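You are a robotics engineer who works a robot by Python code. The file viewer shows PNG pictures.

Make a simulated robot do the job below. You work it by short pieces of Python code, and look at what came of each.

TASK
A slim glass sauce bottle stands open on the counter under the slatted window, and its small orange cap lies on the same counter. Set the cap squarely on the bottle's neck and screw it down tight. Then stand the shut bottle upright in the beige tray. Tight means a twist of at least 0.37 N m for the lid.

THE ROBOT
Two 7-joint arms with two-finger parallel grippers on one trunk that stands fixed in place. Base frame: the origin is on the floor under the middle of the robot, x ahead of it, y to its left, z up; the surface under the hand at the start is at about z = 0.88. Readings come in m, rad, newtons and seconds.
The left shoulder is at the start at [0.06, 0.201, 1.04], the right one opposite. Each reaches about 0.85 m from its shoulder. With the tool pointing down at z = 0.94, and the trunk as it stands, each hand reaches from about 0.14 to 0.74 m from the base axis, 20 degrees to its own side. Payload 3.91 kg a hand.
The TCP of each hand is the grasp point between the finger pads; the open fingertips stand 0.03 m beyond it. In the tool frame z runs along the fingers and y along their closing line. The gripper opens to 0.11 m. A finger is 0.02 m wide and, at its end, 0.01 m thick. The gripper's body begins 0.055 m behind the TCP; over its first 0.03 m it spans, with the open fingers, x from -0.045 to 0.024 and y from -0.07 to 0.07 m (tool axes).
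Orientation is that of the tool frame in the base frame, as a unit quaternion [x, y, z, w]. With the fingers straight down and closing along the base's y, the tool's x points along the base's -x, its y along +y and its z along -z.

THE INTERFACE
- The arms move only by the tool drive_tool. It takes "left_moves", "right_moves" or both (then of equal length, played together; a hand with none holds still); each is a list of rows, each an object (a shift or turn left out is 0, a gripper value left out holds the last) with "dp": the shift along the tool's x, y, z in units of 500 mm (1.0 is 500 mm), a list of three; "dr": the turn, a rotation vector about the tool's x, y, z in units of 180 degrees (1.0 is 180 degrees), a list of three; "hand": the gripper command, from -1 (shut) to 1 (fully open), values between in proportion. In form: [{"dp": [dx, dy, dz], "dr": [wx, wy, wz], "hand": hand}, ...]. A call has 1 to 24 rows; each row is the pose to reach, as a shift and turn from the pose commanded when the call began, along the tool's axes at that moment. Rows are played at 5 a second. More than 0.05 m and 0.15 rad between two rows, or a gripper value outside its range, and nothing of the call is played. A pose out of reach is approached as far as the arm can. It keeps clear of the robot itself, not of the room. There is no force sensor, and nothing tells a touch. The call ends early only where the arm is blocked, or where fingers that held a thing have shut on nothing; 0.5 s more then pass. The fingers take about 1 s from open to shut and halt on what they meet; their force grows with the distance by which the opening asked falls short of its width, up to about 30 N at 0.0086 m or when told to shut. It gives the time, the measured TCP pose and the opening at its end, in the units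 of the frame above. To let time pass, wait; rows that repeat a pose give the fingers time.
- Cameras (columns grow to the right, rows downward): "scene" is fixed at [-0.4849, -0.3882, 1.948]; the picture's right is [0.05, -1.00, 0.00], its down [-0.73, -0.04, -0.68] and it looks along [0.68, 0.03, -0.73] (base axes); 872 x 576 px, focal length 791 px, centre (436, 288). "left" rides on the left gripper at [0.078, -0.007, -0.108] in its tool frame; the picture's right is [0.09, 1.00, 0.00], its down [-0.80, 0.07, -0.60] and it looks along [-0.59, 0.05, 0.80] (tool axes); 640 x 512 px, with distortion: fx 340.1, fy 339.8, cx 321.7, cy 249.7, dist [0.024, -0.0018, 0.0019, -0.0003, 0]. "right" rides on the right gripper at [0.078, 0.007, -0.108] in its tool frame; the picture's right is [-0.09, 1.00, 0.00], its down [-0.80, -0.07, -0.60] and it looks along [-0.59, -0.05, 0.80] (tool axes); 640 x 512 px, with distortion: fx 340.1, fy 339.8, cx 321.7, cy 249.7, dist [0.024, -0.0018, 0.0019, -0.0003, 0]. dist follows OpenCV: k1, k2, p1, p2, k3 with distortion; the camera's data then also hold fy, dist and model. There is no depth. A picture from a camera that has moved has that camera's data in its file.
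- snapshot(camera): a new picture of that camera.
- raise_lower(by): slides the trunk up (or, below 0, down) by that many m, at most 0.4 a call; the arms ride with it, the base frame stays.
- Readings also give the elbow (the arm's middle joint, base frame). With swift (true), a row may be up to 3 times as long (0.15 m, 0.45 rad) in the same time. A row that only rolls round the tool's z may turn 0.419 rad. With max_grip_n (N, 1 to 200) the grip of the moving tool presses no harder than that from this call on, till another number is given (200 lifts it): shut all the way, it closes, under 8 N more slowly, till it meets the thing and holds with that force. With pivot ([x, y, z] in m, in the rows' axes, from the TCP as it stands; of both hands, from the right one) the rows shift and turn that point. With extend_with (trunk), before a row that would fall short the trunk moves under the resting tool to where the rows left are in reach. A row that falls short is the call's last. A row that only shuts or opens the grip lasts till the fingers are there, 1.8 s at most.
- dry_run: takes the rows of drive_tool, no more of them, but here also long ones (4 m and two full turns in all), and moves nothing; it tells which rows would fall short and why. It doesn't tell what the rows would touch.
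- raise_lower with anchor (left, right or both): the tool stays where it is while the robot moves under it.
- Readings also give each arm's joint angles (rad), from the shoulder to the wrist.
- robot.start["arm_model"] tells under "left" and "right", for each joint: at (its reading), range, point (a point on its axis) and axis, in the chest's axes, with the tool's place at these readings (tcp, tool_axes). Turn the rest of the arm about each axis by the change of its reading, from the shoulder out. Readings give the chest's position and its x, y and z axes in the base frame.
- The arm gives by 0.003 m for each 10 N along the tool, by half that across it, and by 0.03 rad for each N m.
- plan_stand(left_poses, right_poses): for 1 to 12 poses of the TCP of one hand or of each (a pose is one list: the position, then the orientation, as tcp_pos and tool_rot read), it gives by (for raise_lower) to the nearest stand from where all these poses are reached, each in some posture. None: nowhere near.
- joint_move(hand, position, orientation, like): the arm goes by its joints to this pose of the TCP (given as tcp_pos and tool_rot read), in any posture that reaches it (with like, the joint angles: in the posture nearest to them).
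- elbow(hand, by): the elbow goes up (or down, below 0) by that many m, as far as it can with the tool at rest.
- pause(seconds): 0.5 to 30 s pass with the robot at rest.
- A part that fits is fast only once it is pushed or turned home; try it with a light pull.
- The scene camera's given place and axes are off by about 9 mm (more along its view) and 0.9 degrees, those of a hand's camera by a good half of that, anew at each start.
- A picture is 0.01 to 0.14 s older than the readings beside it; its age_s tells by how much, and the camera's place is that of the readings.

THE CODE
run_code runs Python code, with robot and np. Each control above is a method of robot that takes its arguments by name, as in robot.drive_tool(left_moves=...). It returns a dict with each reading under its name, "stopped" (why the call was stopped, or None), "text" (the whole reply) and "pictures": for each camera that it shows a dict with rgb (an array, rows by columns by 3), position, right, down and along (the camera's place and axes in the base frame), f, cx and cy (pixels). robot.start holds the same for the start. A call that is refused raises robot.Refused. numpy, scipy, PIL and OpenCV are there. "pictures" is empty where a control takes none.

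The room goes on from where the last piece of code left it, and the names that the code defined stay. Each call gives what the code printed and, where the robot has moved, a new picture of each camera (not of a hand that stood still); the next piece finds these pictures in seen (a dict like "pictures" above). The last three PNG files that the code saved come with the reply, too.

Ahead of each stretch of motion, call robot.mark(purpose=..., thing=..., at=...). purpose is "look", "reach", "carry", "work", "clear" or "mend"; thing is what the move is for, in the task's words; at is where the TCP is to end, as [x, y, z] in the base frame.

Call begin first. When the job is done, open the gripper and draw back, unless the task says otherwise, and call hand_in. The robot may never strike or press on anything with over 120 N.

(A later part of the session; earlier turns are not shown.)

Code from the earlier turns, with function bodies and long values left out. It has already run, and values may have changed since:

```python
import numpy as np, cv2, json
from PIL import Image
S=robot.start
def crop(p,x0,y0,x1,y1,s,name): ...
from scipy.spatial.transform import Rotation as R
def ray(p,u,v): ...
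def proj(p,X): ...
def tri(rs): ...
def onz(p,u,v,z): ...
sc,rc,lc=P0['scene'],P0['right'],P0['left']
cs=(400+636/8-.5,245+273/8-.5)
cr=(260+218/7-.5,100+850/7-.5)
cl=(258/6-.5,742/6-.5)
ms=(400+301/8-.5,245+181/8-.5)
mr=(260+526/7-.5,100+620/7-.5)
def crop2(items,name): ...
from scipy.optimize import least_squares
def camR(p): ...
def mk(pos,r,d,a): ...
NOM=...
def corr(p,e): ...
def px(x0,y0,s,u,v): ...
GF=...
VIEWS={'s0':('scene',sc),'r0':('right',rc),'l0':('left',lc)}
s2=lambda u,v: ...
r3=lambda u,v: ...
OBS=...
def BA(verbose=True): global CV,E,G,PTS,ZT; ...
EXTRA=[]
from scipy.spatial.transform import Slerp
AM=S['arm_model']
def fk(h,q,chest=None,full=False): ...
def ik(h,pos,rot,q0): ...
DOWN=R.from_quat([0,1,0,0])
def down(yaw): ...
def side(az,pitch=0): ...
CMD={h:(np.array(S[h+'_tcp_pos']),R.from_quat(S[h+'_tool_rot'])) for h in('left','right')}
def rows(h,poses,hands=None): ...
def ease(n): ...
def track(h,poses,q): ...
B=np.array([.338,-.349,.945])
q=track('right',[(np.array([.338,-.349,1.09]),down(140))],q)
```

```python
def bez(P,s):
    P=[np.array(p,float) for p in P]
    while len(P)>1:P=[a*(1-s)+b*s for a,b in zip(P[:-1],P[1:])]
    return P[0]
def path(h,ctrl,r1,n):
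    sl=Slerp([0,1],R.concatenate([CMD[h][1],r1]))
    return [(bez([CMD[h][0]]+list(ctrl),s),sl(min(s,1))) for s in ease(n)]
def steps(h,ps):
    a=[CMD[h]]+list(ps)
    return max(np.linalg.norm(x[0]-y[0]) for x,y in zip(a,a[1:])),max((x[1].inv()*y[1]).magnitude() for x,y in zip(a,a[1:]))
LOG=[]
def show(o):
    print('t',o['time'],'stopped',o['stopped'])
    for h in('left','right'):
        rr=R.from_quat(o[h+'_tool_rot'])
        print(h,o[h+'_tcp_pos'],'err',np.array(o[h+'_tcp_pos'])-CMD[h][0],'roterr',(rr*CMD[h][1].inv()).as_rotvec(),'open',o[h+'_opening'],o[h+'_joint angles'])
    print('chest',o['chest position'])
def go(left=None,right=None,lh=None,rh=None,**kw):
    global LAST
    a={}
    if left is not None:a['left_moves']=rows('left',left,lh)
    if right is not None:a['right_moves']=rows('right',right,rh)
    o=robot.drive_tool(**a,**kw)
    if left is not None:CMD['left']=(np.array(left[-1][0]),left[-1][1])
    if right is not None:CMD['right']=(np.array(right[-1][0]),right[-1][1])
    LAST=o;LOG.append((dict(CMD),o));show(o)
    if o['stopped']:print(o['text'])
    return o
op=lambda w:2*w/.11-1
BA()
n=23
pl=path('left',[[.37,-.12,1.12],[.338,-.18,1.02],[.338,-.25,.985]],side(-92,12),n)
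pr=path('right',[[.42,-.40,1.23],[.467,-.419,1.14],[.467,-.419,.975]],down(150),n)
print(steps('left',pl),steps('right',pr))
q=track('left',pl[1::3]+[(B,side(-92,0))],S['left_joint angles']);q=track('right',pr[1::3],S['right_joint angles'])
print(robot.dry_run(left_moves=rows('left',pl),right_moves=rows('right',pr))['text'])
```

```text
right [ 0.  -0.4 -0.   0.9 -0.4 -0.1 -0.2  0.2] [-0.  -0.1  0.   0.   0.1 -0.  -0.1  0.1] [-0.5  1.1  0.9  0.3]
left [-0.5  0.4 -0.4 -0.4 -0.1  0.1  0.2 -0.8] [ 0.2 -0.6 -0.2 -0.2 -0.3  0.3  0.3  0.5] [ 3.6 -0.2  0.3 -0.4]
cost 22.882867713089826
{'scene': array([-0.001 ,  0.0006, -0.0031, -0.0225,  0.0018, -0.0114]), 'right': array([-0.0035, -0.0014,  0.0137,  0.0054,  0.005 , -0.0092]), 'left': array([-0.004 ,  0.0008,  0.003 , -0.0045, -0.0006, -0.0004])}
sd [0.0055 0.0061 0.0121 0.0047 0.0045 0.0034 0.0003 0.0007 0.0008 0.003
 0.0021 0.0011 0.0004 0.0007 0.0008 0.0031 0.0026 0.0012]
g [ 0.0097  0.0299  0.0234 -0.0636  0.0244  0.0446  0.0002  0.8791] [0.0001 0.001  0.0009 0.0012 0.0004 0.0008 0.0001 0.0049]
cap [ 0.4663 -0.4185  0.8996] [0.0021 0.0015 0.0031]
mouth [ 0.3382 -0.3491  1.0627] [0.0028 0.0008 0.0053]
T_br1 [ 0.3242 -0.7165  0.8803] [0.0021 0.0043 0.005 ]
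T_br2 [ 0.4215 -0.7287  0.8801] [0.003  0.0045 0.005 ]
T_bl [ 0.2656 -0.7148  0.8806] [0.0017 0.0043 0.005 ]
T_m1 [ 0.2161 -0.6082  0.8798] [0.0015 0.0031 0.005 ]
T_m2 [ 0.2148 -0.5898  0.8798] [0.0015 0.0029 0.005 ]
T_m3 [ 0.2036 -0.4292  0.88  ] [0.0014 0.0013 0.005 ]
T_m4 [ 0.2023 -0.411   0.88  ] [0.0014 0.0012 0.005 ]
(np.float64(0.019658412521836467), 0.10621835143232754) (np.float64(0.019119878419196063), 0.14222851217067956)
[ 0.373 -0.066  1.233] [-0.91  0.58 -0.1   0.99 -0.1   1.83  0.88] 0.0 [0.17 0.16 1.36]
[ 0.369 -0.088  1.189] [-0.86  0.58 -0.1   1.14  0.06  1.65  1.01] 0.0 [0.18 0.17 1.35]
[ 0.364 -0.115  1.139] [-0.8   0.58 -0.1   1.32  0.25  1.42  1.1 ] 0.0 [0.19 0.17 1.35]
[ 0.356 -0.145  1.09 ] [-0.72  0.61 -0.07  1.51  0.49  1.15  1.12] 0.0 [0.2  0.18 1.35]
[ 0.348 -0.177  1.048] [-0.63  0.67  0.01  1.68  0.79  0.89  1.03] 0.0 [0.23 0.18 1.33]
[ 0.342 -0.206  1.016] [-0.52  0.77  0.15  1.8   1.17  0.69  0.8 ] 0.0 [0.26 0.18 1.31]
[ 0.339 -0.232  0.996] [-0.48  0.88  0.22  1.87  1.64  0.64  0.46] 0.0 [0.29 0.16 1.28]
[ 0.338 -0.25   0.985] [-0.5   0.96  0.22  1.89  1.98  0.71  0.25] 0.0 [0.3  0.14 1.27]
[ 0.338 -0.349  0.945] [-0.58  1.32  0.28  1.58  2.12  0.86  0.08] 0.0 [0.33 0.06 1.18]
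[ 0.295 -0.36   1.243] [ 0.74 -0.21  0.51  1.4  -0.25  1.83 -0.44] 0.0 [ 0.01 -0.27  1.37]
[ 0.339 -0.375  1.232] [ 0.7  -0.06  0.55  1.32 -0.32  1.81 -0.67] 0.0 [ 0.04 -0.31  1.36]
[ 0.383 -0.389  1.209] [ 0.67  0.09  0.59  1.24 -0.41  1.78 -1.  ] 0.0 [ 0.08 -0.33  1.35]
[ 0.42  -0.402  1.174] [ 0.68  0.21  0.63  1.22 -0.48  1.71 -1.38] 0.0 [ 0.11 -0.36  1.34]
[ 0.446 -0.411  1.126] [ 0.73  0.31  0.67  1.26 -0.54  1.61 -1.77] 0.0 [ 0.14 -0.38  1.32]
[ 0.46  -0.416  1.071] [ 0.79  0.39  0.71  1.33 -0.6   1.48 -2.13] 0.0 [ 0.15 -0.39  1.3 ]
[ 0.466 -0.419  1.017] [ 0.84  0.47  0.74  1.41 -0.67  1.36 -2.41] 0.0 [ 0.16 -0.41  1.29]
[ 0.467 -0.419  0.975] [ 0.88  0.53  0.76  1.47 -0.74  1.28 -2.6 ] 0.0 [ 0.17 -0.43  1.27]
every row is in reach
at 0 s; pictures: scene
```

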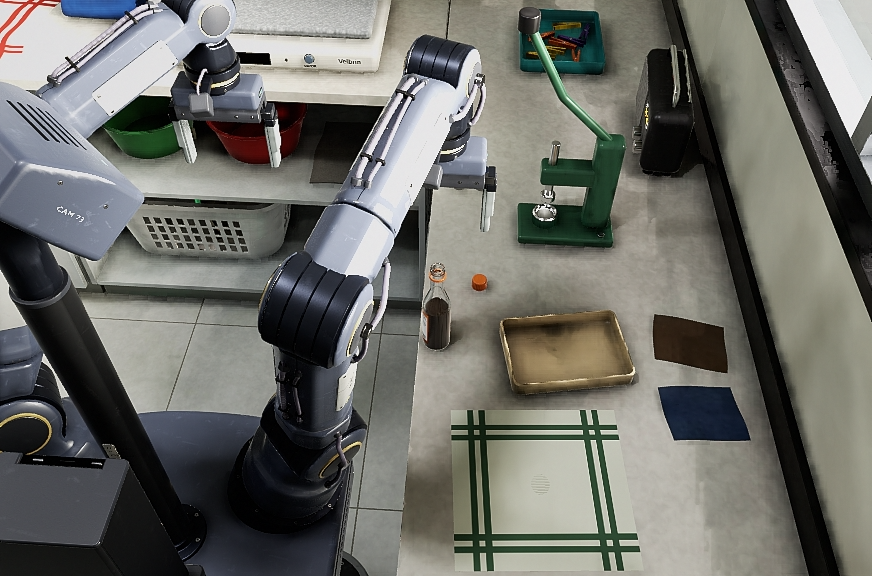

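```python
GF['left']['edges'][0]=px(120,160,7,115,835)
robot.mark(purpose='reach',thing='orange cap (right hand) and sauce bottle (left hand)',at=[.467,-.419,.915])
o=go(pl,pr,rh=[op(.11-.05*s) for s in ease(n)])
print(o['pictures'].keys())
```

```text
t 5.8 stopped None
left [0.3385, -0.2482, 0.9856] err [0.0005 0.0018 0.0006] roterr [ 0.002   0.0008 -0.0022] open 0.11 [-0.353, 0.99, 0.412, 1.908, 1.969, 0.579, 0.15]
right [0.4679, -0.4177, 0.9774] err [0.0009 0.0013 0.0024] roterr [-0.0024 -0.0014  0.0016] open 0.0609 [0.845, 0.503, 0.707, 1.475, -0.7, 1.262, -2.618]
chest [0.0019, -0.0015, 1.0398]
dict_keys([])
at 6 s; pictures: scene, right, left
```

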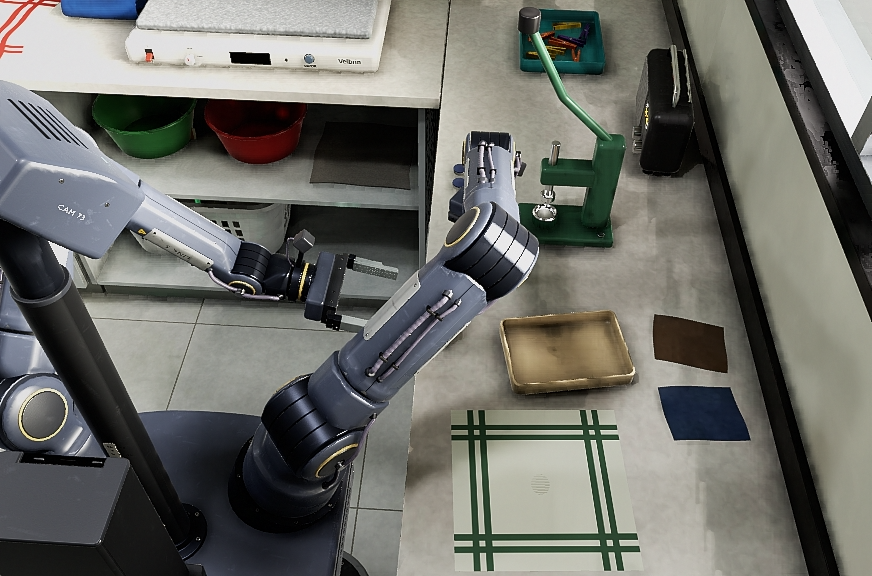

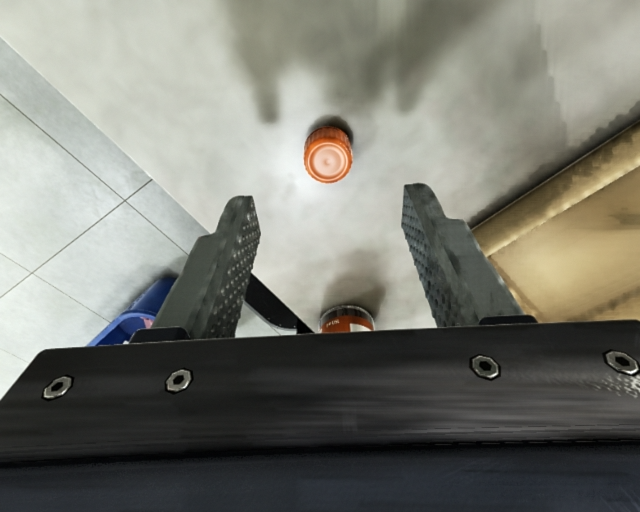

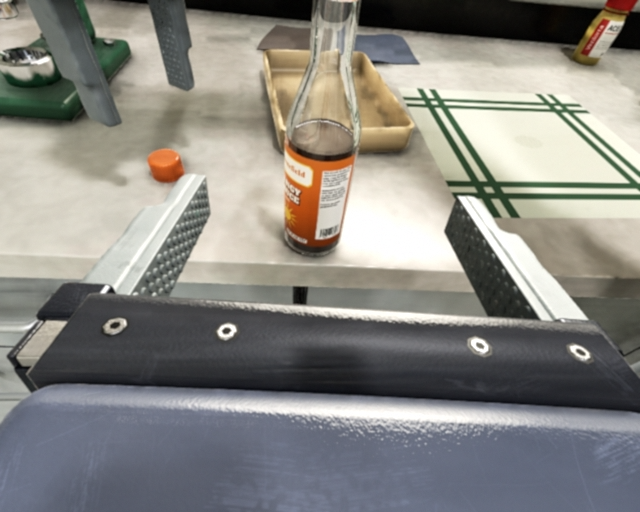

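```python
P1=dict(seen);VIEWS['r1']=('right',P1['right']);VIEWS['l1']=('left',P1['left'])
crop2([(P1['right'],(290,115,370,195),9),(P1['left'],(135,135,195,195),12)],'a.png')
crop2([(P1['left'],(240,0,640,270),4)],'b.png')
crop2([(P1['left'],(80,50,210,140),7),(P1['right'],(305,290,390,345),7)],'c.png')
for h in('left','right'):
    p=P1[h];Rt=R.from_quat(o[h+'_tool_rot']);t=np.array(o[h+'_tcp_pos'])
    print(h,Rt.inv().apply(p['position']-t),[Rt.inv().apply(p[k]) for k in('right','down','along')],p['age_s'])
    Rt=CMD[h][1];t=CMD[h][0]
    print(h,Rt.inv().apply(p['position']-t),[Rt.inv().apply(p[k]) for k in('right','down','along')],p['age_s'])
o=robot.snapshot(camera='right');show(o)
p=o['pictures']['right'];h='right';Rt=R.from_quat(o[h+'_tool_rot']);t=np.array(o[h+'_tcp_pos'])
print(h,Rt.inv().apply(p['position']-t),[Rt.inv().apply(p[k]) for k in('right','down','along')],p['age_s'])
```

```text
left [ 0.0769 -0.0044 -0.1077] [array([0.087 , 0.9962, 0.0006]), array([-0.8008,  0.0703, -0.5947]), array([-0.5926,  0.0513,  0.804 ])] 0.13
left [ 0.0773 -0.0051 -0.1094] [array([ 0.0874,  0.9961, -0.0015]), array([-0.7997,  0.0693, -0.5964]), array([-0.5941,  0.0534,  0.8027])] 0.13
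right [ 0.0773  0.0068 -0.1078] [array([-0.0894,  0.996 ,  0.0023]), array([-0.8007, -0.0705, -0.5949]), array([-0.5924, -0.055 ,  0.8039])] 0.106
right [ 0.0772  0.005  -0.1104] [array([-0.0878,  0.9962,  0.0011]), array([-0.8023, -0.07  , -0.5928]), array([-0.5905, -0.053 ,  0.8054])] 0.106
Traceback (most recent call last):
  File "code9", line 11, in <module>
    o=robot.snapshot(camera='right');show(o)
                                     ~~~~^^^
  File "code7", line 14, in show
    print('t',o['time'],'stopped',o['stopped'])
              ~^^^^^^^^
KeyError: 'time'
at 6 s; pictures: a.png, b.png, c.png
```

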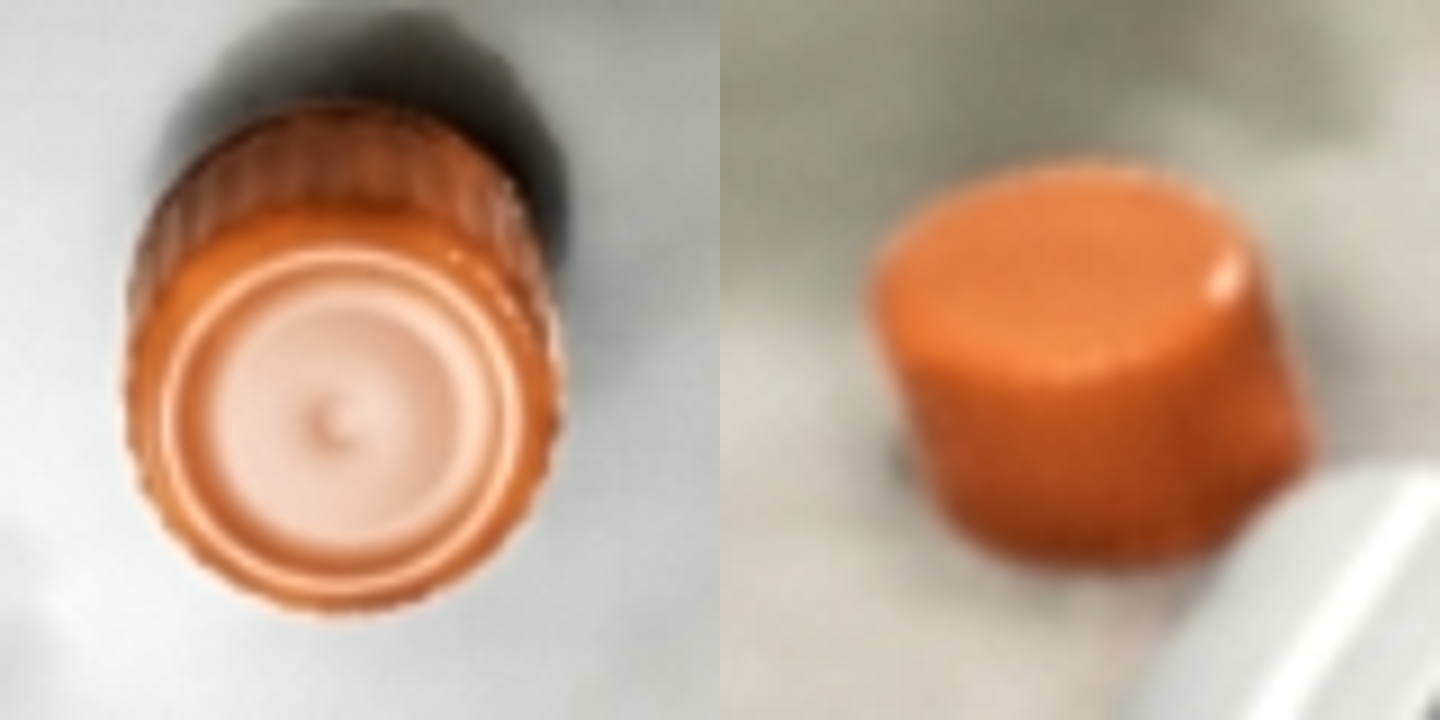

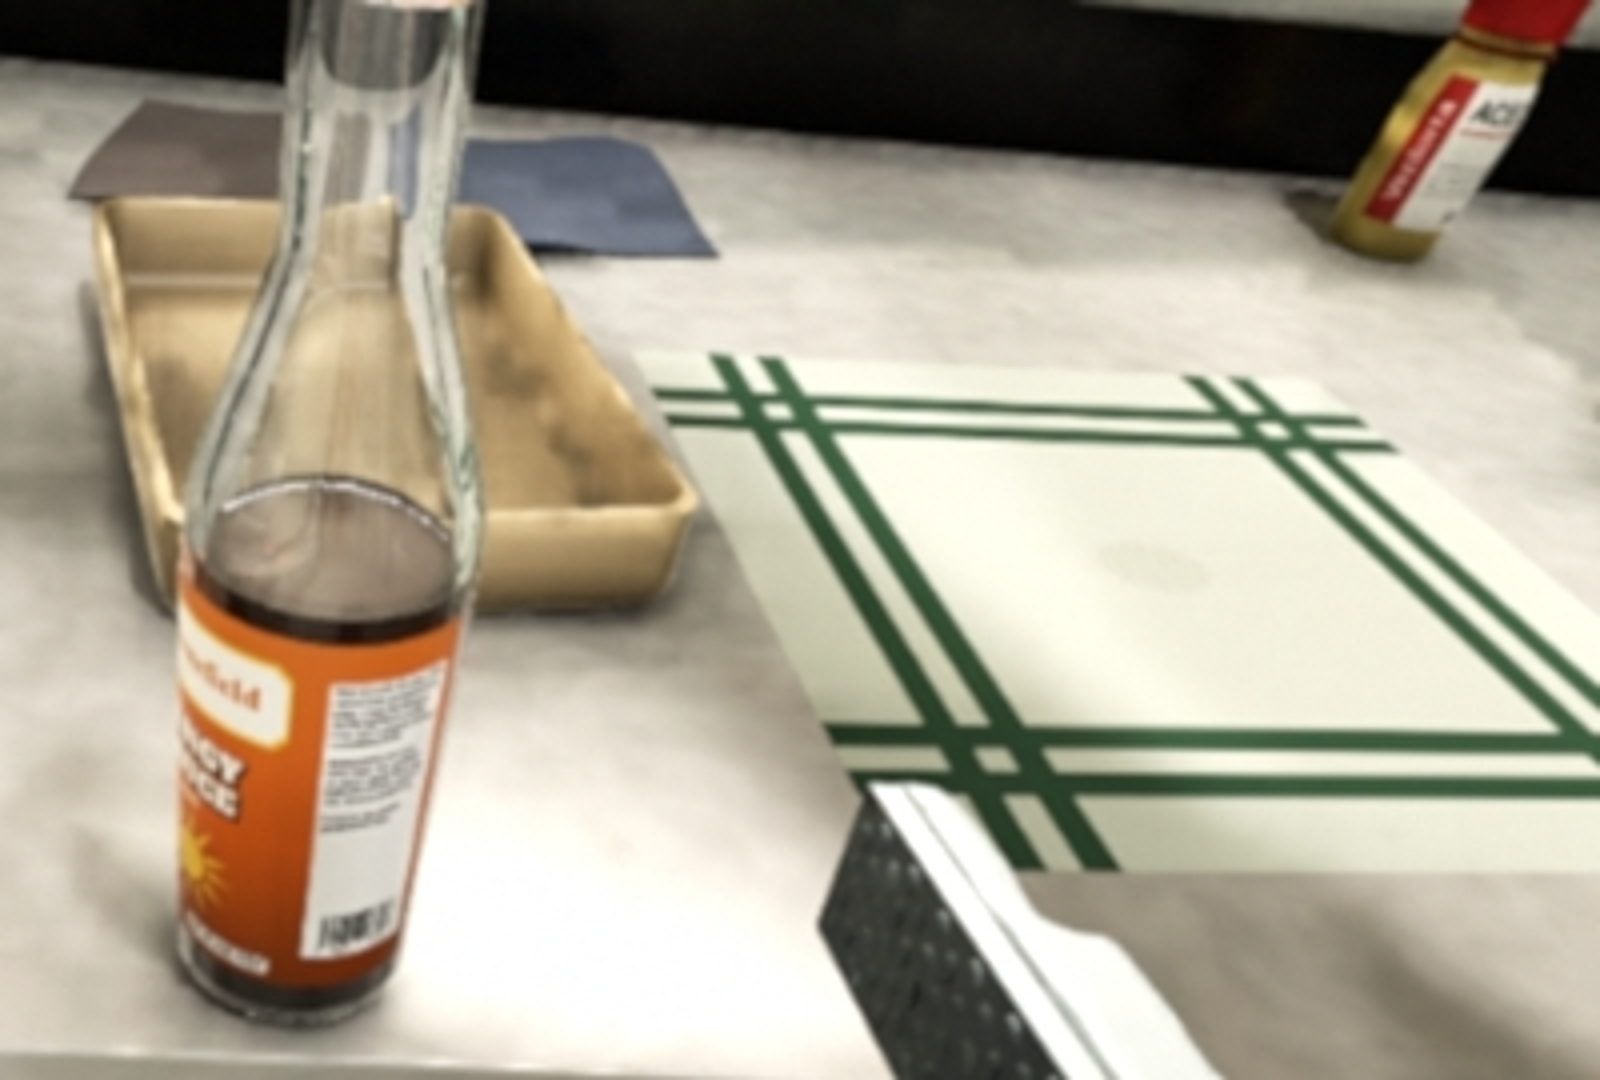

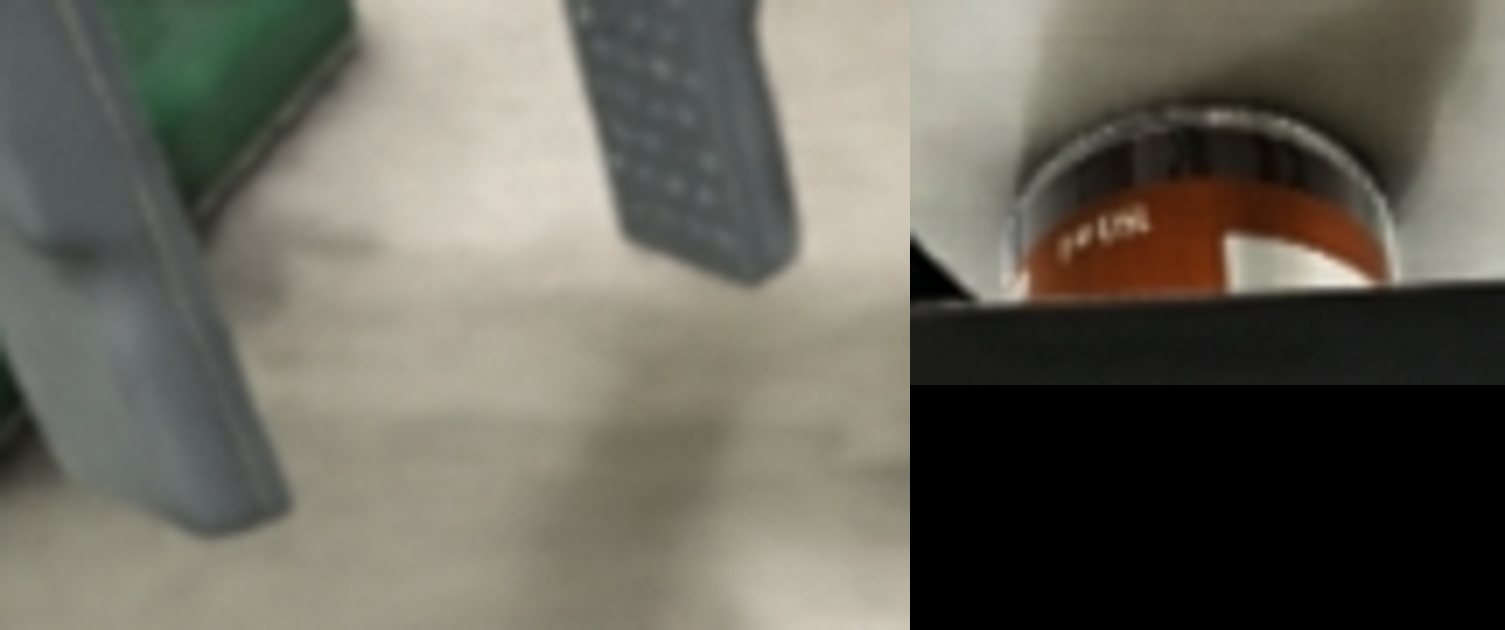

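```python
l4=lambda u,v:px(240,0,4,u,v)
OBS['cap'].update(r1=px(290,115,9,342,418),l1=px(135,135,12,1062-720,270))
OBS['T_br2']['l1']=l4(68,196);OBS['T_m1']['l1']=l4(720,353);OBS['T_m2']['l1']=l4(768,356);OBS['T_m3']['l1']=l4(828,732);OBS['T_m4']['l1']=l4(853,779)
OBS['T_bl2']={'s0':s2(588,881),'l1':l4(720,257)}
OBS['T_m5']={'s0':s2(481,1142),'l1':l4(1362,421)};OBS['T_m6']={'s0':s2(455,1142),'l1':l4(1392,447)}
# the stripe ends on the mat's +x edge are the ones at the picture's left
OBS['T_m1']['l1']=l4(652,392);OBS['T_m2']['l1']=l4(666,419)
OBS['T_m7']={'s0':s2(474,854),'l1':l4(720,353)};OBS['T_m8']={'s0':s2(477,874),'l1':l4(768,356)}
OBS['T_m9']={'s0':s2(142,855),'l1':l4(1028,869)};OBS['T_m10']={'s0':s2(143,874),'l1':l4(1103,870)}
def toolpose(p,h):
    Rt=camR(p)@camR(NOM[h]).T;return np.array(p['position'])-Rt@NOM[h]['position'],R.from_matrix(Rt)
def sdist(c,uv,X):
    o,d=ray(c,*uv);n=np.array([-d[1],d[0]]);n/=np.linalg.norm(n);return n@(X[:2]-o[:2])
SIL=[('l1',l4(178,600)),('l1',l4(174,900)),('l1',l4(470,600)),('l1',l4(410,900)),('r1',px(305,290,7,92,285)),('r1',px(305,290,7,491,275))]
def ex1(C,X,g):
    d=np.abs([sdist(C[v],uv,X['mouth']) for v,uv in SIL]);return (d-d.mean())/.0005
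t1,R1=toolpose(P1['right'],'right');print(t1,LOG[0][1]['right_tcp_pos'],toolpose(P1['left'],'left')[0],LOG[0][1]['left_tcp_pos'])
def ex2(C,X,g):
    w=.0305;T=t1+R1.apply([[g[0],w,g[1]],[-g[0],w,g[1]],[-g[0],-w,g[1]]])
    return (proj(C['l1'],T)-[px(80,50,7,625,238),px(80,50,7,748,287),px(80,50,7,293,510)]).ravel()/1.2
EXTRA=[ex1,ex2]
BA()
print([sdist(CV[v],uv,PTS['mouth']) for v,uv in SIL],ex2(CV,PTS,G))
print('neck',[sdist(CV['l1'],uv,PTS['mouth']) for uv in(l4(284,100),l4(474,100))])
def circ(c,r,n=72):
    a=np.linspace(0,2*np.pi,n);return np.array(c)+r*np.stack([np.cos(a),np.sin(a),0*a],1)
def over(c,box,s,curves):
    im=np.array(Image.fromarray(np.asarray(c['rgb']).astype(np.uint8)).crop(box).resize(((box[2]-box[0])*s,(box[3]-box[1])*s),Image.BICUBIC))
    for X in curves:
        uv=(proj(c,X)+.5-box[:2])*s;cv2.polylines(im,[np.int32(uv*16)],False,(0,255,255),1,cv2.LINE_AA,4)
    return im
def side_by(ims,name):
    H=max(i.shape[0] for i in ims);Image.fromarray(np.hstack([np.pad(i,((0,H-i.shape[0]),(0,0),(0,0))) for i in ims])).save(name)
c=PTS['cap'];cv_=[circ(c-[0,0,.001],.0132),circ([c[0],c[1],ZT],.0132)]
side_by([over(CV['r1'],(290,115,370,195),9,cv_),over(CV['l1'],(135,135,195,195),12,cv_)],'a.png')
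m=PTS['mouth'];cv_=[circ(m,.0105),circ([m[0],m[1],ZT+.002],.021),circ([m[0],m[1],.94],.021),circ([m[0],m[1],.97],.021)]
side_by([over(CV['r0'],(295,100,375,210),8,cv_),over(CV['l1'],(260,0,380,270),3,cv_),over(CV['s0'],(415,250,460,360),8,cv_)],'b.png')
```

```text
[ 0.4675 -0.4168  0.9773] [0.4679, -0.4177, 0.9774] [ 0.336  -0.2481  0.9844] [0.3385, -0.2482, 0.9856]
right [-0.1 -0.5 -0.1  0.8 -0.3 -0.  -0.1  0.2] [-0.1 -0.1  0.1 -0.   0.2 -0.  -0.2  0.1] [-0.2  1.1  0.7  0.2]
left [-0.3  0.2 -0.3 -0.6 -0.1  0.2  0.1 -0.8] [ 0.  -0.5  0.  -0.2 -0.1  0.3  0.1  0.4] [ 1.8  0.2  0.2 -0.5]
cost 24.78945899216223
{'scene': array([ 0.0001, -0.0041,  0.0025, -0.0257,  0.0009, -0.0144]), 'right': array([-0.0037, -0.0015,  0.0134,  0.0026,  0.0062, -0.0096]), 'left': array([-0.0045,  0.0006,  0.0026, -0.0074,  0.0024, -0.0012])}
sd [0.0047 0.0052 0.0047 0.0041 0.0038 0.0024 0.0003 0.0004 0.0005 0.0017
 0.0016 0.001  0.0003 0.0004 0.0005 0.0017 0.0016 0.0011]
g [ 0.0097  0.0295  0.0228 -0.0633  0.0248  0.0453  0.0001  0.8806] [0.0001 0.0005 0.0008 0.0008 0.0004 0.0007 0.0001 0.001 ]
cap [ 0.4687 -0.4183  0.8977] [0.0004 0.0005 0.0008]
mouth [ 0.3382 -0.3491  1.0641] [0.0005 0.0005 0.0015]
T_br1 [ 0.3254 -0.7152  0.882 ] [0.001  0.0016 0.0014]
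T_br2 [ 0.4218 -0.727   0.8824] [0.001  0.0016 0.0012]
T_bl [ 0.2669 -0.7136  0.8823] [0.0009 0.0016 0.0014]
T_m1 [ 0.2175 -0.6075  0.8813] [0.0007 0.0012 0.0012]
T_m2 [ 0.2162 -0.5891  0.8813] [0.0007 0.0012 0.0012]
T_m3 [ 0.2047 -0.4291  0.8814] [0.0007 0.0008 0.0011]
T_m4 [ 0.2034 -0.411   0.8815] [0.0007 0.0008 0.0011]
T_bl2 [ 0.1699 -0.7266  0.8819] [0.0011 0.0017 0.0013]
T_m5 [-0.0402 -0.6255  0.8812] [0.0015 0.0016 0.0013]
T_m6 [-0.0413 -0.6076  0.8811] [0.0015 0.0015 0.0013]
T_m7 [ 0.1879 -0.6407  0.8818] [0.001  0.0015 0.0012]
T_m8 [ 0.1704 -0.6415  0.8817] [0.001  0.0015 0.0012]
T_m9 [ 0.1705 -0.3825  0.8814] [0.0009 0.001  0.0011]
T_m10 [ 0.1528 -0.3835  0.8817] [0.001  0.001  0.0011]
[np.float64(-0.02250841499762794), np.float64(-0.022980384850277938), np.float64(0.023038874424198778), np.float64(0.02252326550828867), np.float64(0.02303623967510679), np.float64(-0.022997632784222743)] [-1.5355  0.1997 -0.7052  0.4363  0.0015 -0.6447]
neck [np.float64(-0.010156394210157512), np.float64(0.012381663748784156)]
at 6 s; pictures: a.png, b.png
```

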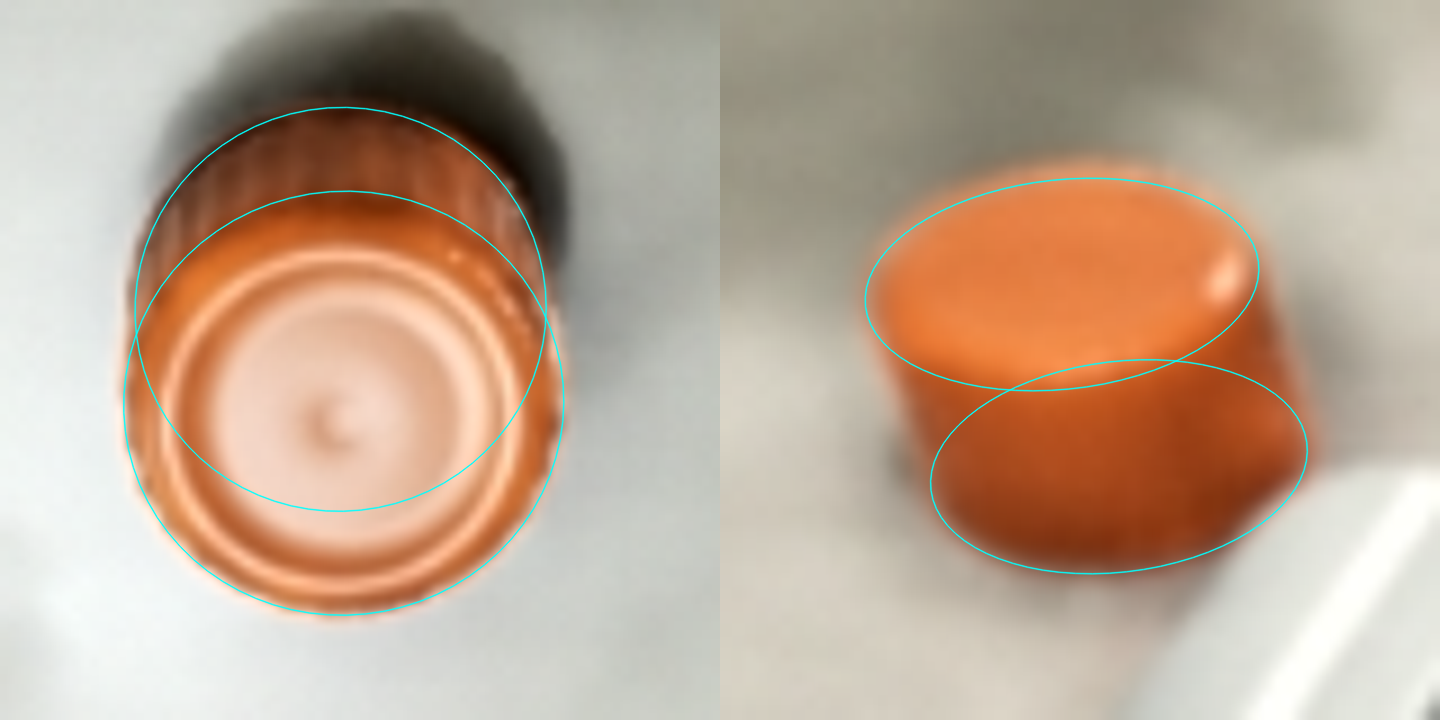

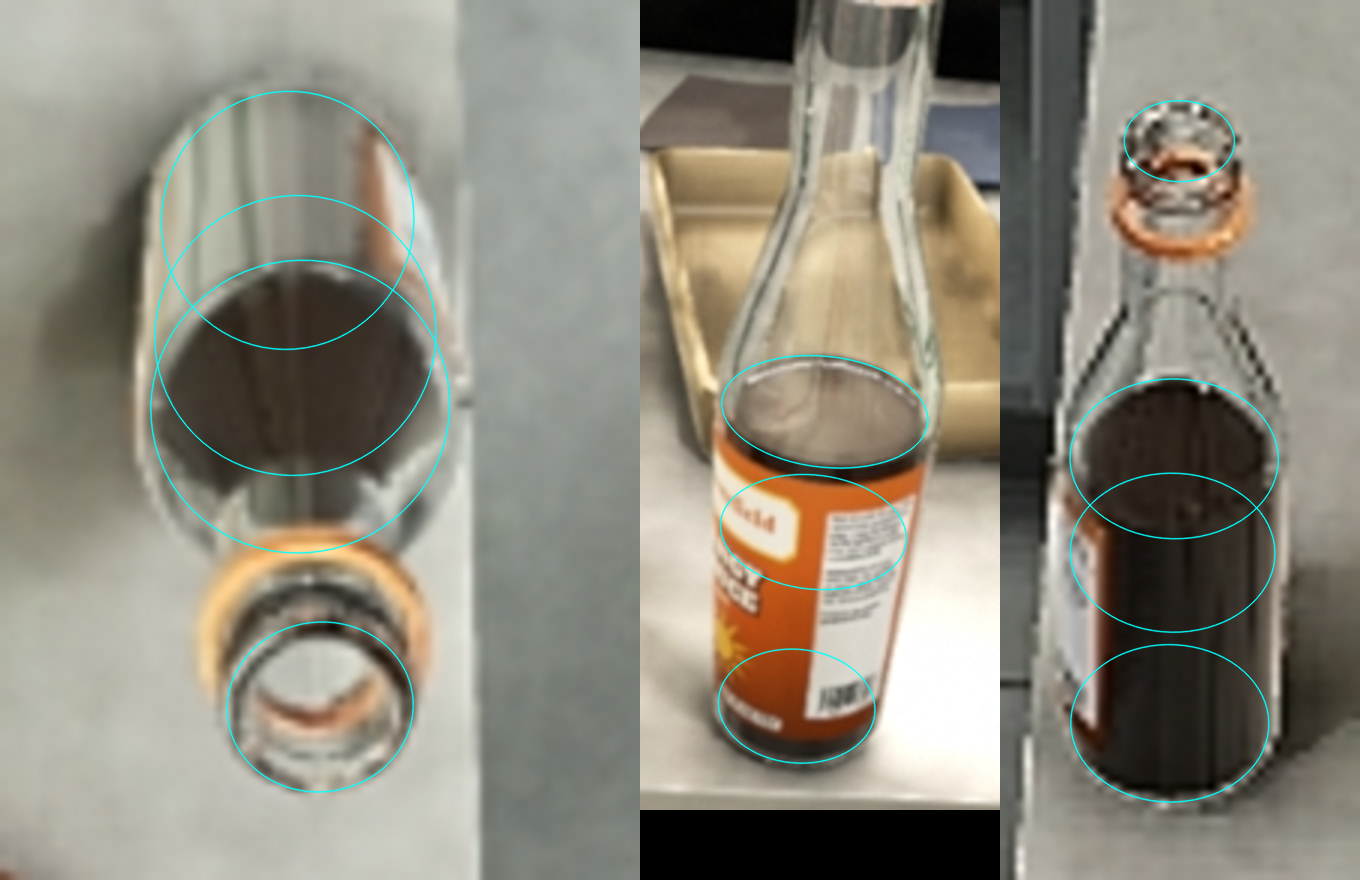

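```python
def truetool(v):
    h=VIEWS[v][0];c=corr(NOM[h],E[h]);Rt=camR(CV[v])@camR(c).T;return CV[v]['position']-Rt@c['position'],R.from_matrix(Rt)
OFF={}
for v in('r1','l1'):
    h=VIEWS[v][0];t,Rt=truetool(v);OFF[h]=t-CMD[h][0];print(h,OFF[h],(Rt*CMD[h][1].inv()).as_rotvec())
gr=np.array([*PTS['cap'][:2],.9138])-OFF['right']
gl=np.array([PTS['mouth'][0]-.0003,PTS['mouth'][1],.948])-OFF['left']
n=8
pl=path('left',[[gl[0],-.29,.955],gl],side(-92,0),n)
pr=path('right',[gr+[0,0,.03],gr],down(150),n)
robot.mark(purpose='reach',thing='orange cap (right hand) and sauce bottle (left hand)',at=gr.tolist())
o=go(pl,pr,lh=[op(.11-.04*s) for s in ease(n)],rh=[op(.06-.015*s) for s in ease(n)])
```

```text
right [0.0003 0.002  0.0023] [ 0.0001 -0.0015  0.0001]
left [-0.0012  0.0022 -0.0004] [ 0.0033 -0.0001 -0.0014]
t 7.9 stopped None
left [0.3366, -0.3486, 0.946] err [-0.0026  0.0026 -0.0024] roterr [ 0.006  -0.0021 -0.0011] open 0.0702 [-0.473, 1.353, 0.431, 1.592, 2.072, 0.747, -0.014]
right [0.4675, -0.4209, 0.9132] err [-0.0009 -0.0006  0.0017] roterr [-0.0053  0.0035 -0.0003] open 0.045 [0.845, 0.593, 0.646, 1.543, -0.775, 1.122, -2.566]
chest [0.0021, -0.002, 1.0398]
at 8 s; pictures: scene, right, left
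```

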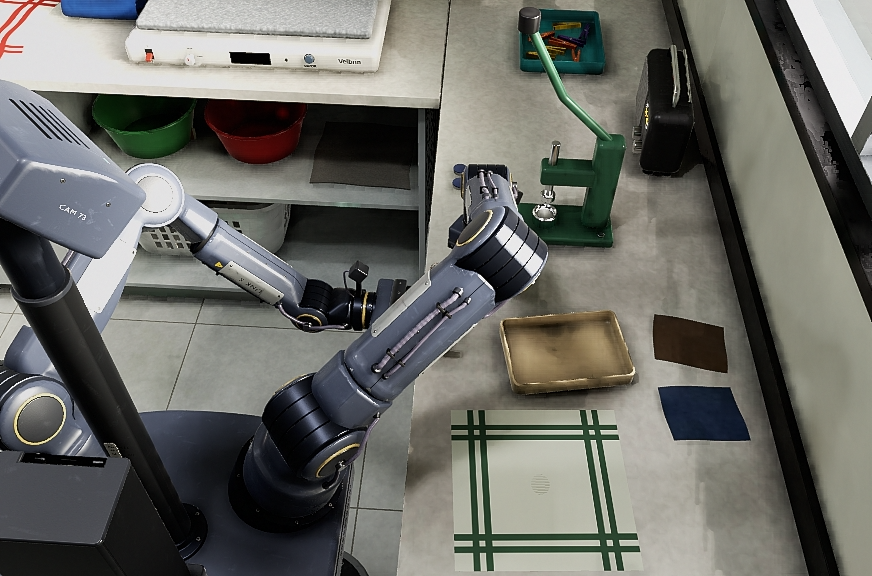

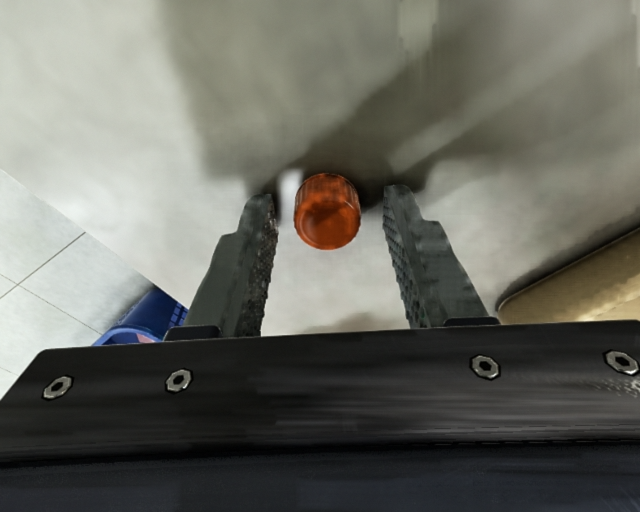

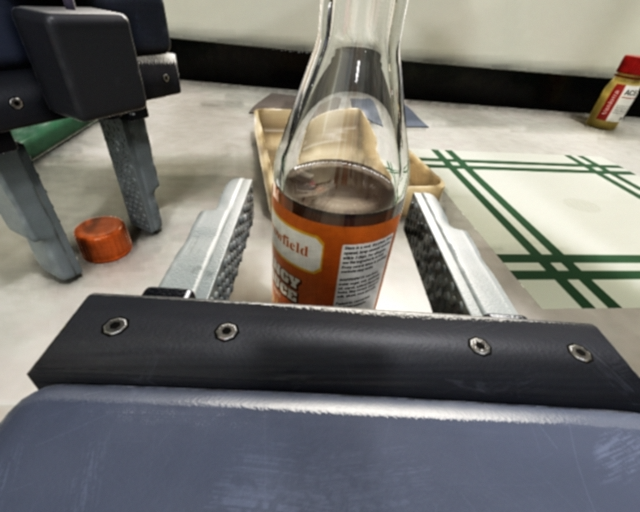

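```python
P2=dict(seen)
TC={h:corr(NOM[h],E[h]) for h in NOM}
def tc(p,h):q=dict(TC[h]);q['rgb']=p['rgb'];return q
for h in('left','right'):
    t,Rt=toolpose(P2[h],h);print(h,t,(Rt*CMD[h][1].inv()).as_rotvec())
cv_=[circ([0,0,.9135-.8967],.0133),circ([0,0,.9135-.8806],.0135)]+[np.array([[.0097,y,0],[.0097,y,.0295],[-.0097,y,.0295],[-.0097,y,0]]) for y in(-.0225,.0225)]
c=PTS['cap'];cw=[circ(c-[0,0,.001],.0132),circ([c[0],c[1],ZT],.0135)]
side_by([over(tc(P2['right'],'right'),(255,160,405,265),6,cv_),over(corr(P2['left'],E['left']),(40,190,170,290),5,cw)],'a.png')
cv_=[circ([0,0,z],.023)[:,[2,0,1]] for z in(-.02,0,.02)]+[circ([0,0,.075],.0113)[:,[2,0,1]]]
side_by([over(tc(P2['left'],'left'),(220,0,450,320),3,cv_)],'b.png')
```

```text
left [ 0.3363 -0.3487  0.9453] [ 0.0052 -0.0017 -0.0018]
right [ 0.4675 -0.4181  0.9142] [-0.004   0.0019 -0.0002]
at 8 s; pictures: a.png, b.png
```

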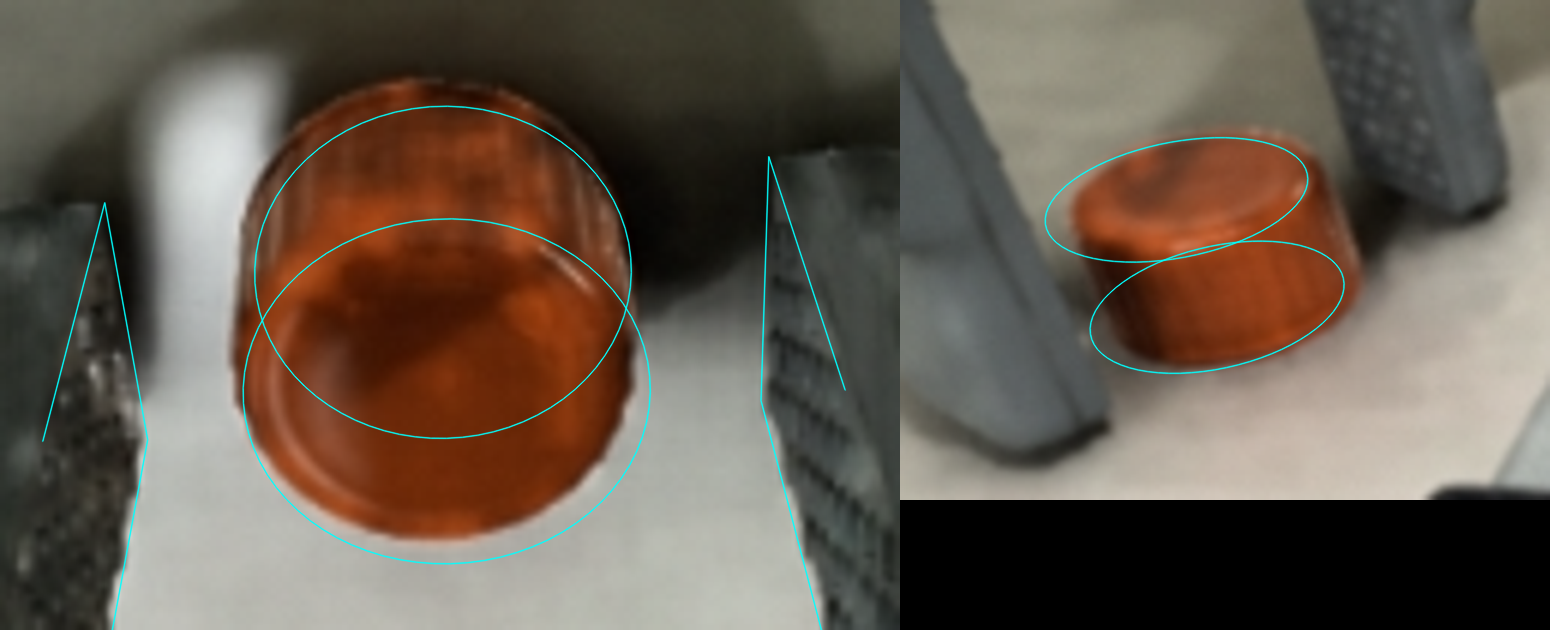

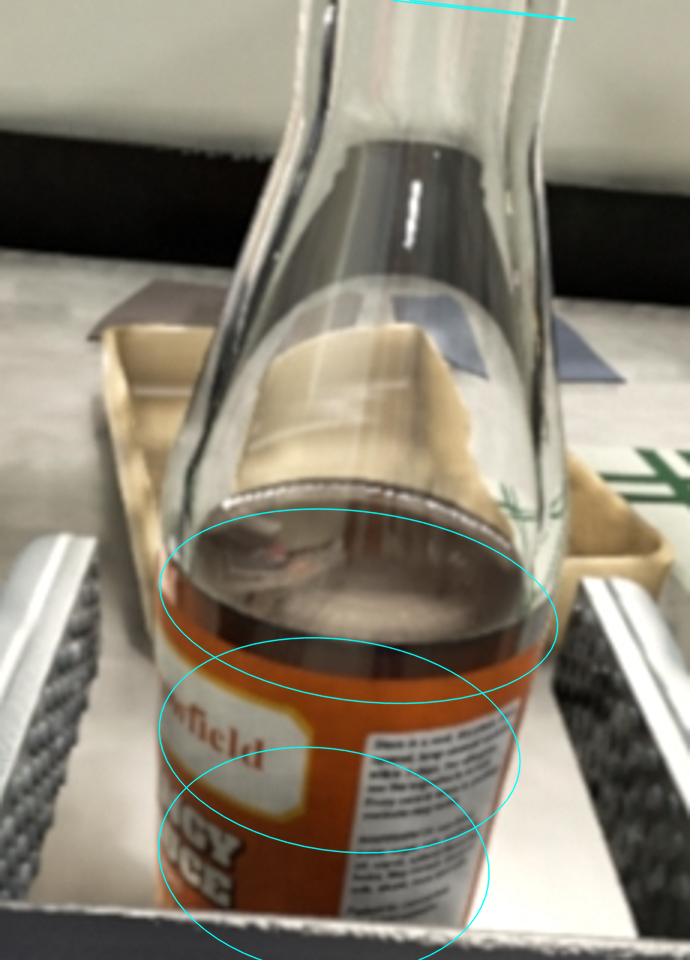

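```python
g2=CMD['right'][0]+CMD['right'][1].apply([.0018,-.0005,.0003])
pr=[(g2,CMD['right'][1])]*2;pl=[CMD['left']]*2
o=go(pl,pr,lh=[op(.058),-1],rh=[op(.038),-1])
```

```text
t 9.2 stopped None
left [0.3365, -0.3487, 0.9459] err [-0.0027  0.0025 -0.0025] roterr [ 0.0021  0.004  -0.0031] open 0.0455 [-0.471, 1.354, 0.433, 1.592, 2.072, 0.75, -0.012]
right [0.4693, -0.4189, 0.9129] err [-0.0009  0.0019  0.0017] roterr [-0.003  -0.0033 -0.0003] open 0.0261 [0.859, 0.6, 0.672, 1.539, -0.789, 1.129, -2.559]
chest [0.0016, -0.0023, 1.0387]
at 9 s; pictures: scene, right, left
```

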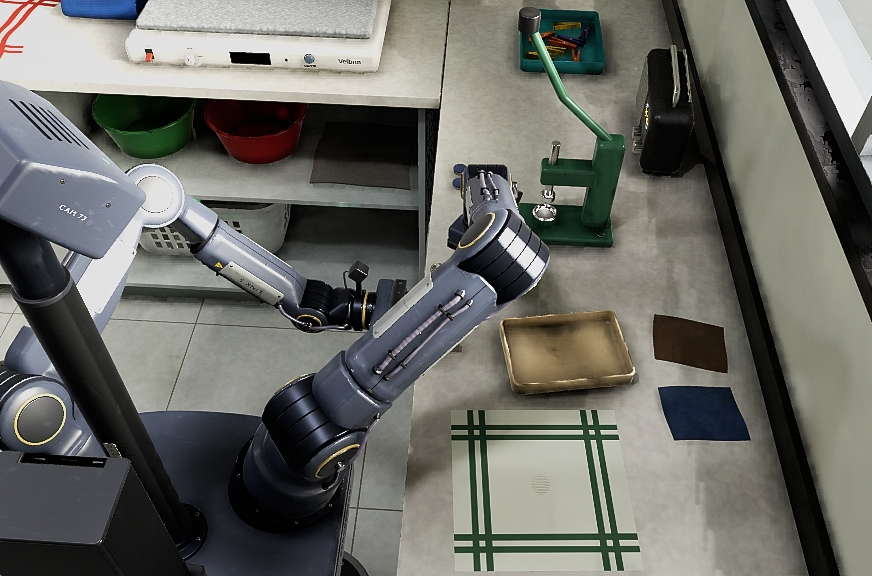

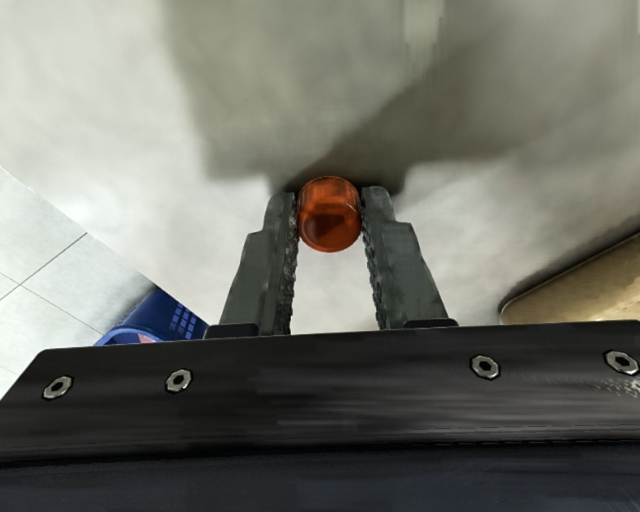

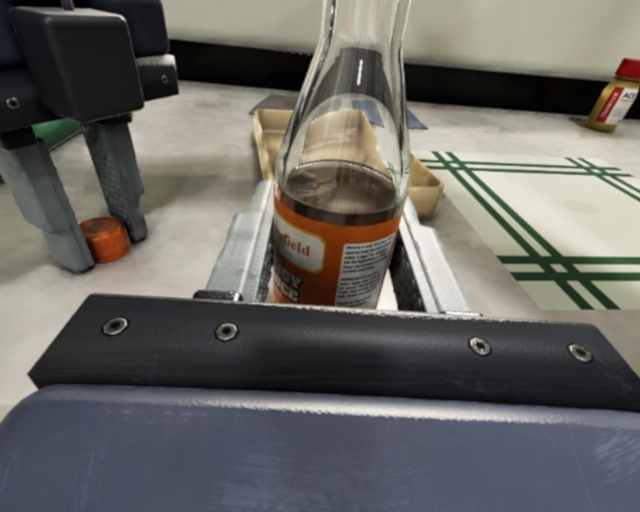

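```python
P3=dict(seen)
for h in('left','right'):
    t,Rt=toolpose(P3[h],h);print(h,t,(Rt*CMD[h][1].inv()).as_rotvec())
capc=[circ([0,0,.9135-.8967],.0133),circ([0,0,.9135-.8806],.0135)]+[np.array([[.0097,y,0],[.0097,y,.0295],[-.0097,y,.0295],[-.0097,y,0]]) for y in(-.0135,.0135)]
side_by([over(tc(P3['right'],'right'),(255,160,405,265),6,capc),over(corr(P3['left'],E['left']),(40,190,170,290),5,cw)],'a.png')
side_by([over(tc(P3['left'],'left'),(220,0,450,320),3,cv_)],'b.png')
```

```text
left [ 0.335  -0.3483  0.9458] [ 0.0024  0.0031 -0.0022]
right [ 0.4693 -0.4177  0.9142] [-0.003  -0.0012 -0.0006]
at 9 s; pictures: a.png, b.png
```

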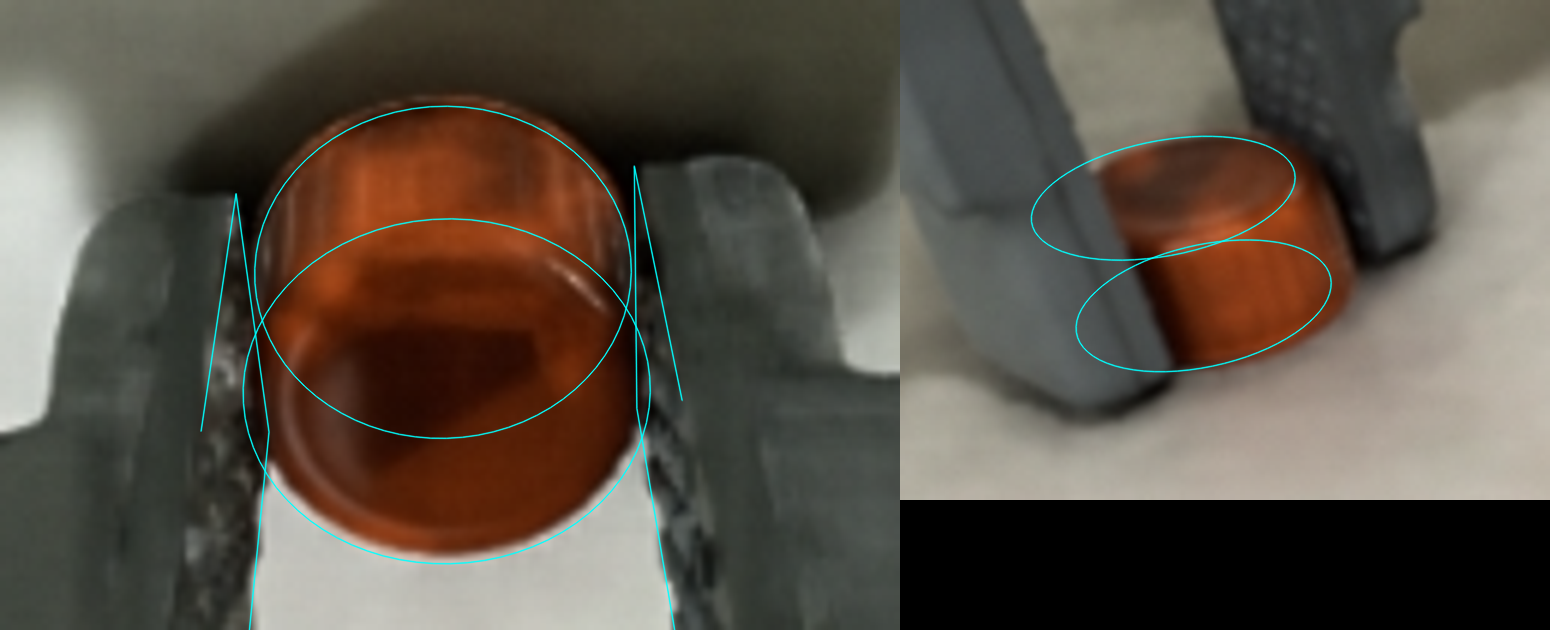

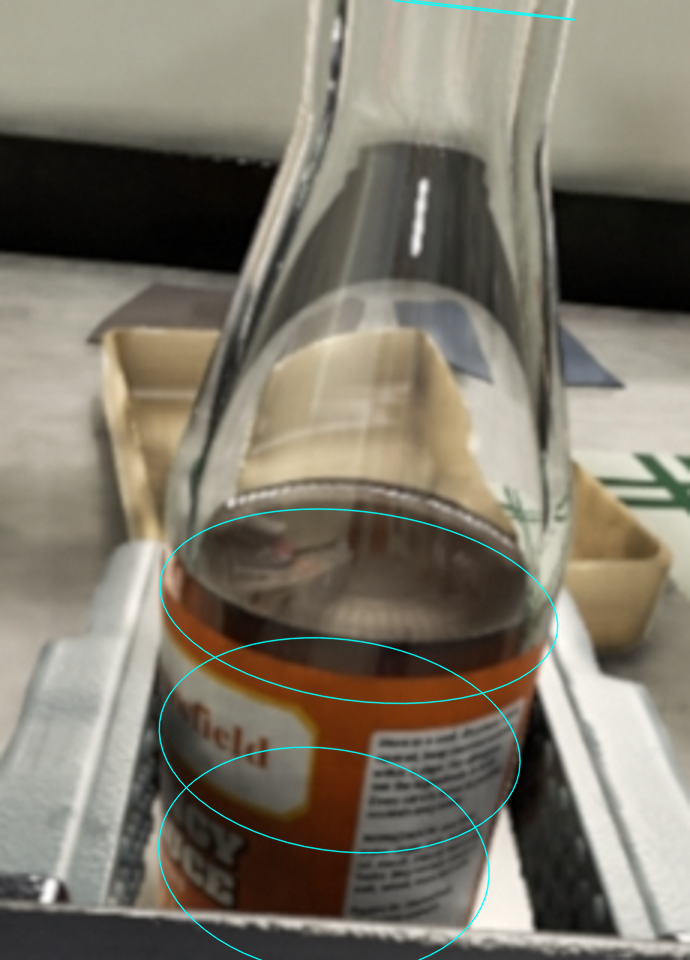

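```python
OFF['right']=np.array([-.0005,.0017,.002])
M=np.array([.3372,-.3491,1.0641])
a=M+[0,0,.058]-OFF['right'];c0=CMD['right'][0]
pr=path('right',[c0+[0,0,.14],[.42,-.395,1.17],a+[0,0,.035],a],down(156),14)
for p,r in pr:print(p,round(np.linalg.norm(p[:2]-M[:2]),3),round(p[2]-.033-M[2],3))
print(steps('right',pr))
d=robot.dry_run(right_moves=rows('right',pr))['text'];print(d)
if 'every row is in reach' in d:
    robot.mark(purpose='carry',thing='orange cap',at=(M+[0,0,.021]).tolist())
    o=go(right=pr)
```

```text
[ 0.4697 -0.4205  0.935 ] 0.15 -0.162
[ 0.4673 -0.4193  0.965 ] 0.148 -0.132
[ 0.4623 -0.4167  0.9988] 0.142 -0.098
[ 0.4539 -0.4123  1.0336] 0.133 -0.063
[ 0.4421 -0.4061  1.0666] 0.119 -0.031
[ 0.4271 -0.3983  1.0951] 0.102 -0.002
[ 0.41   -0.3892  1.1173] 0.083 0.02
[ 0.3921 -0.3798  1.1322] 0.063 0.035
[ 0.3751 -0.3708  1.1398] 0.044 0.043
[ 0.3605 -0.363   1.1413] 0.027 0.044
[ 0.3493 -0.357   1.1381] 0.014 0.041
[ 0.3421 -0.3532  1.1324] 0.006 0.035
[ 0.3386 -0.3513  1.1259] 0.003 0.029
[ 0.3377 -0.3508  1.1201] 0.002 0.023
(np.float64(0.03606450189944081), 0.009311814959619847)
every row is in reach
t 12.4 stopped None
left [0.3365, -0.3488, 0.9459] err [-0.0027  0.0024 -0.0025] roterr [ 0.0011  0.003  -0.0021] open 0.0455 [-0.473, 1.356, 0.433, 1.588, 2.07, 0.749, -0.01]
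right [0.3379, -0.3514, 1.121] err [ 0.0002 -0.0006  0.0009] roterr [-0.0028 -0.0035  0.0041] open 0.0261 [0.956, -0.138, 0.71, 1.723, -0.253, 1.435, -2.95]
chest [0.0011, -0.002, 1.0387]
at 12 s; pictures: scene, right, left
```

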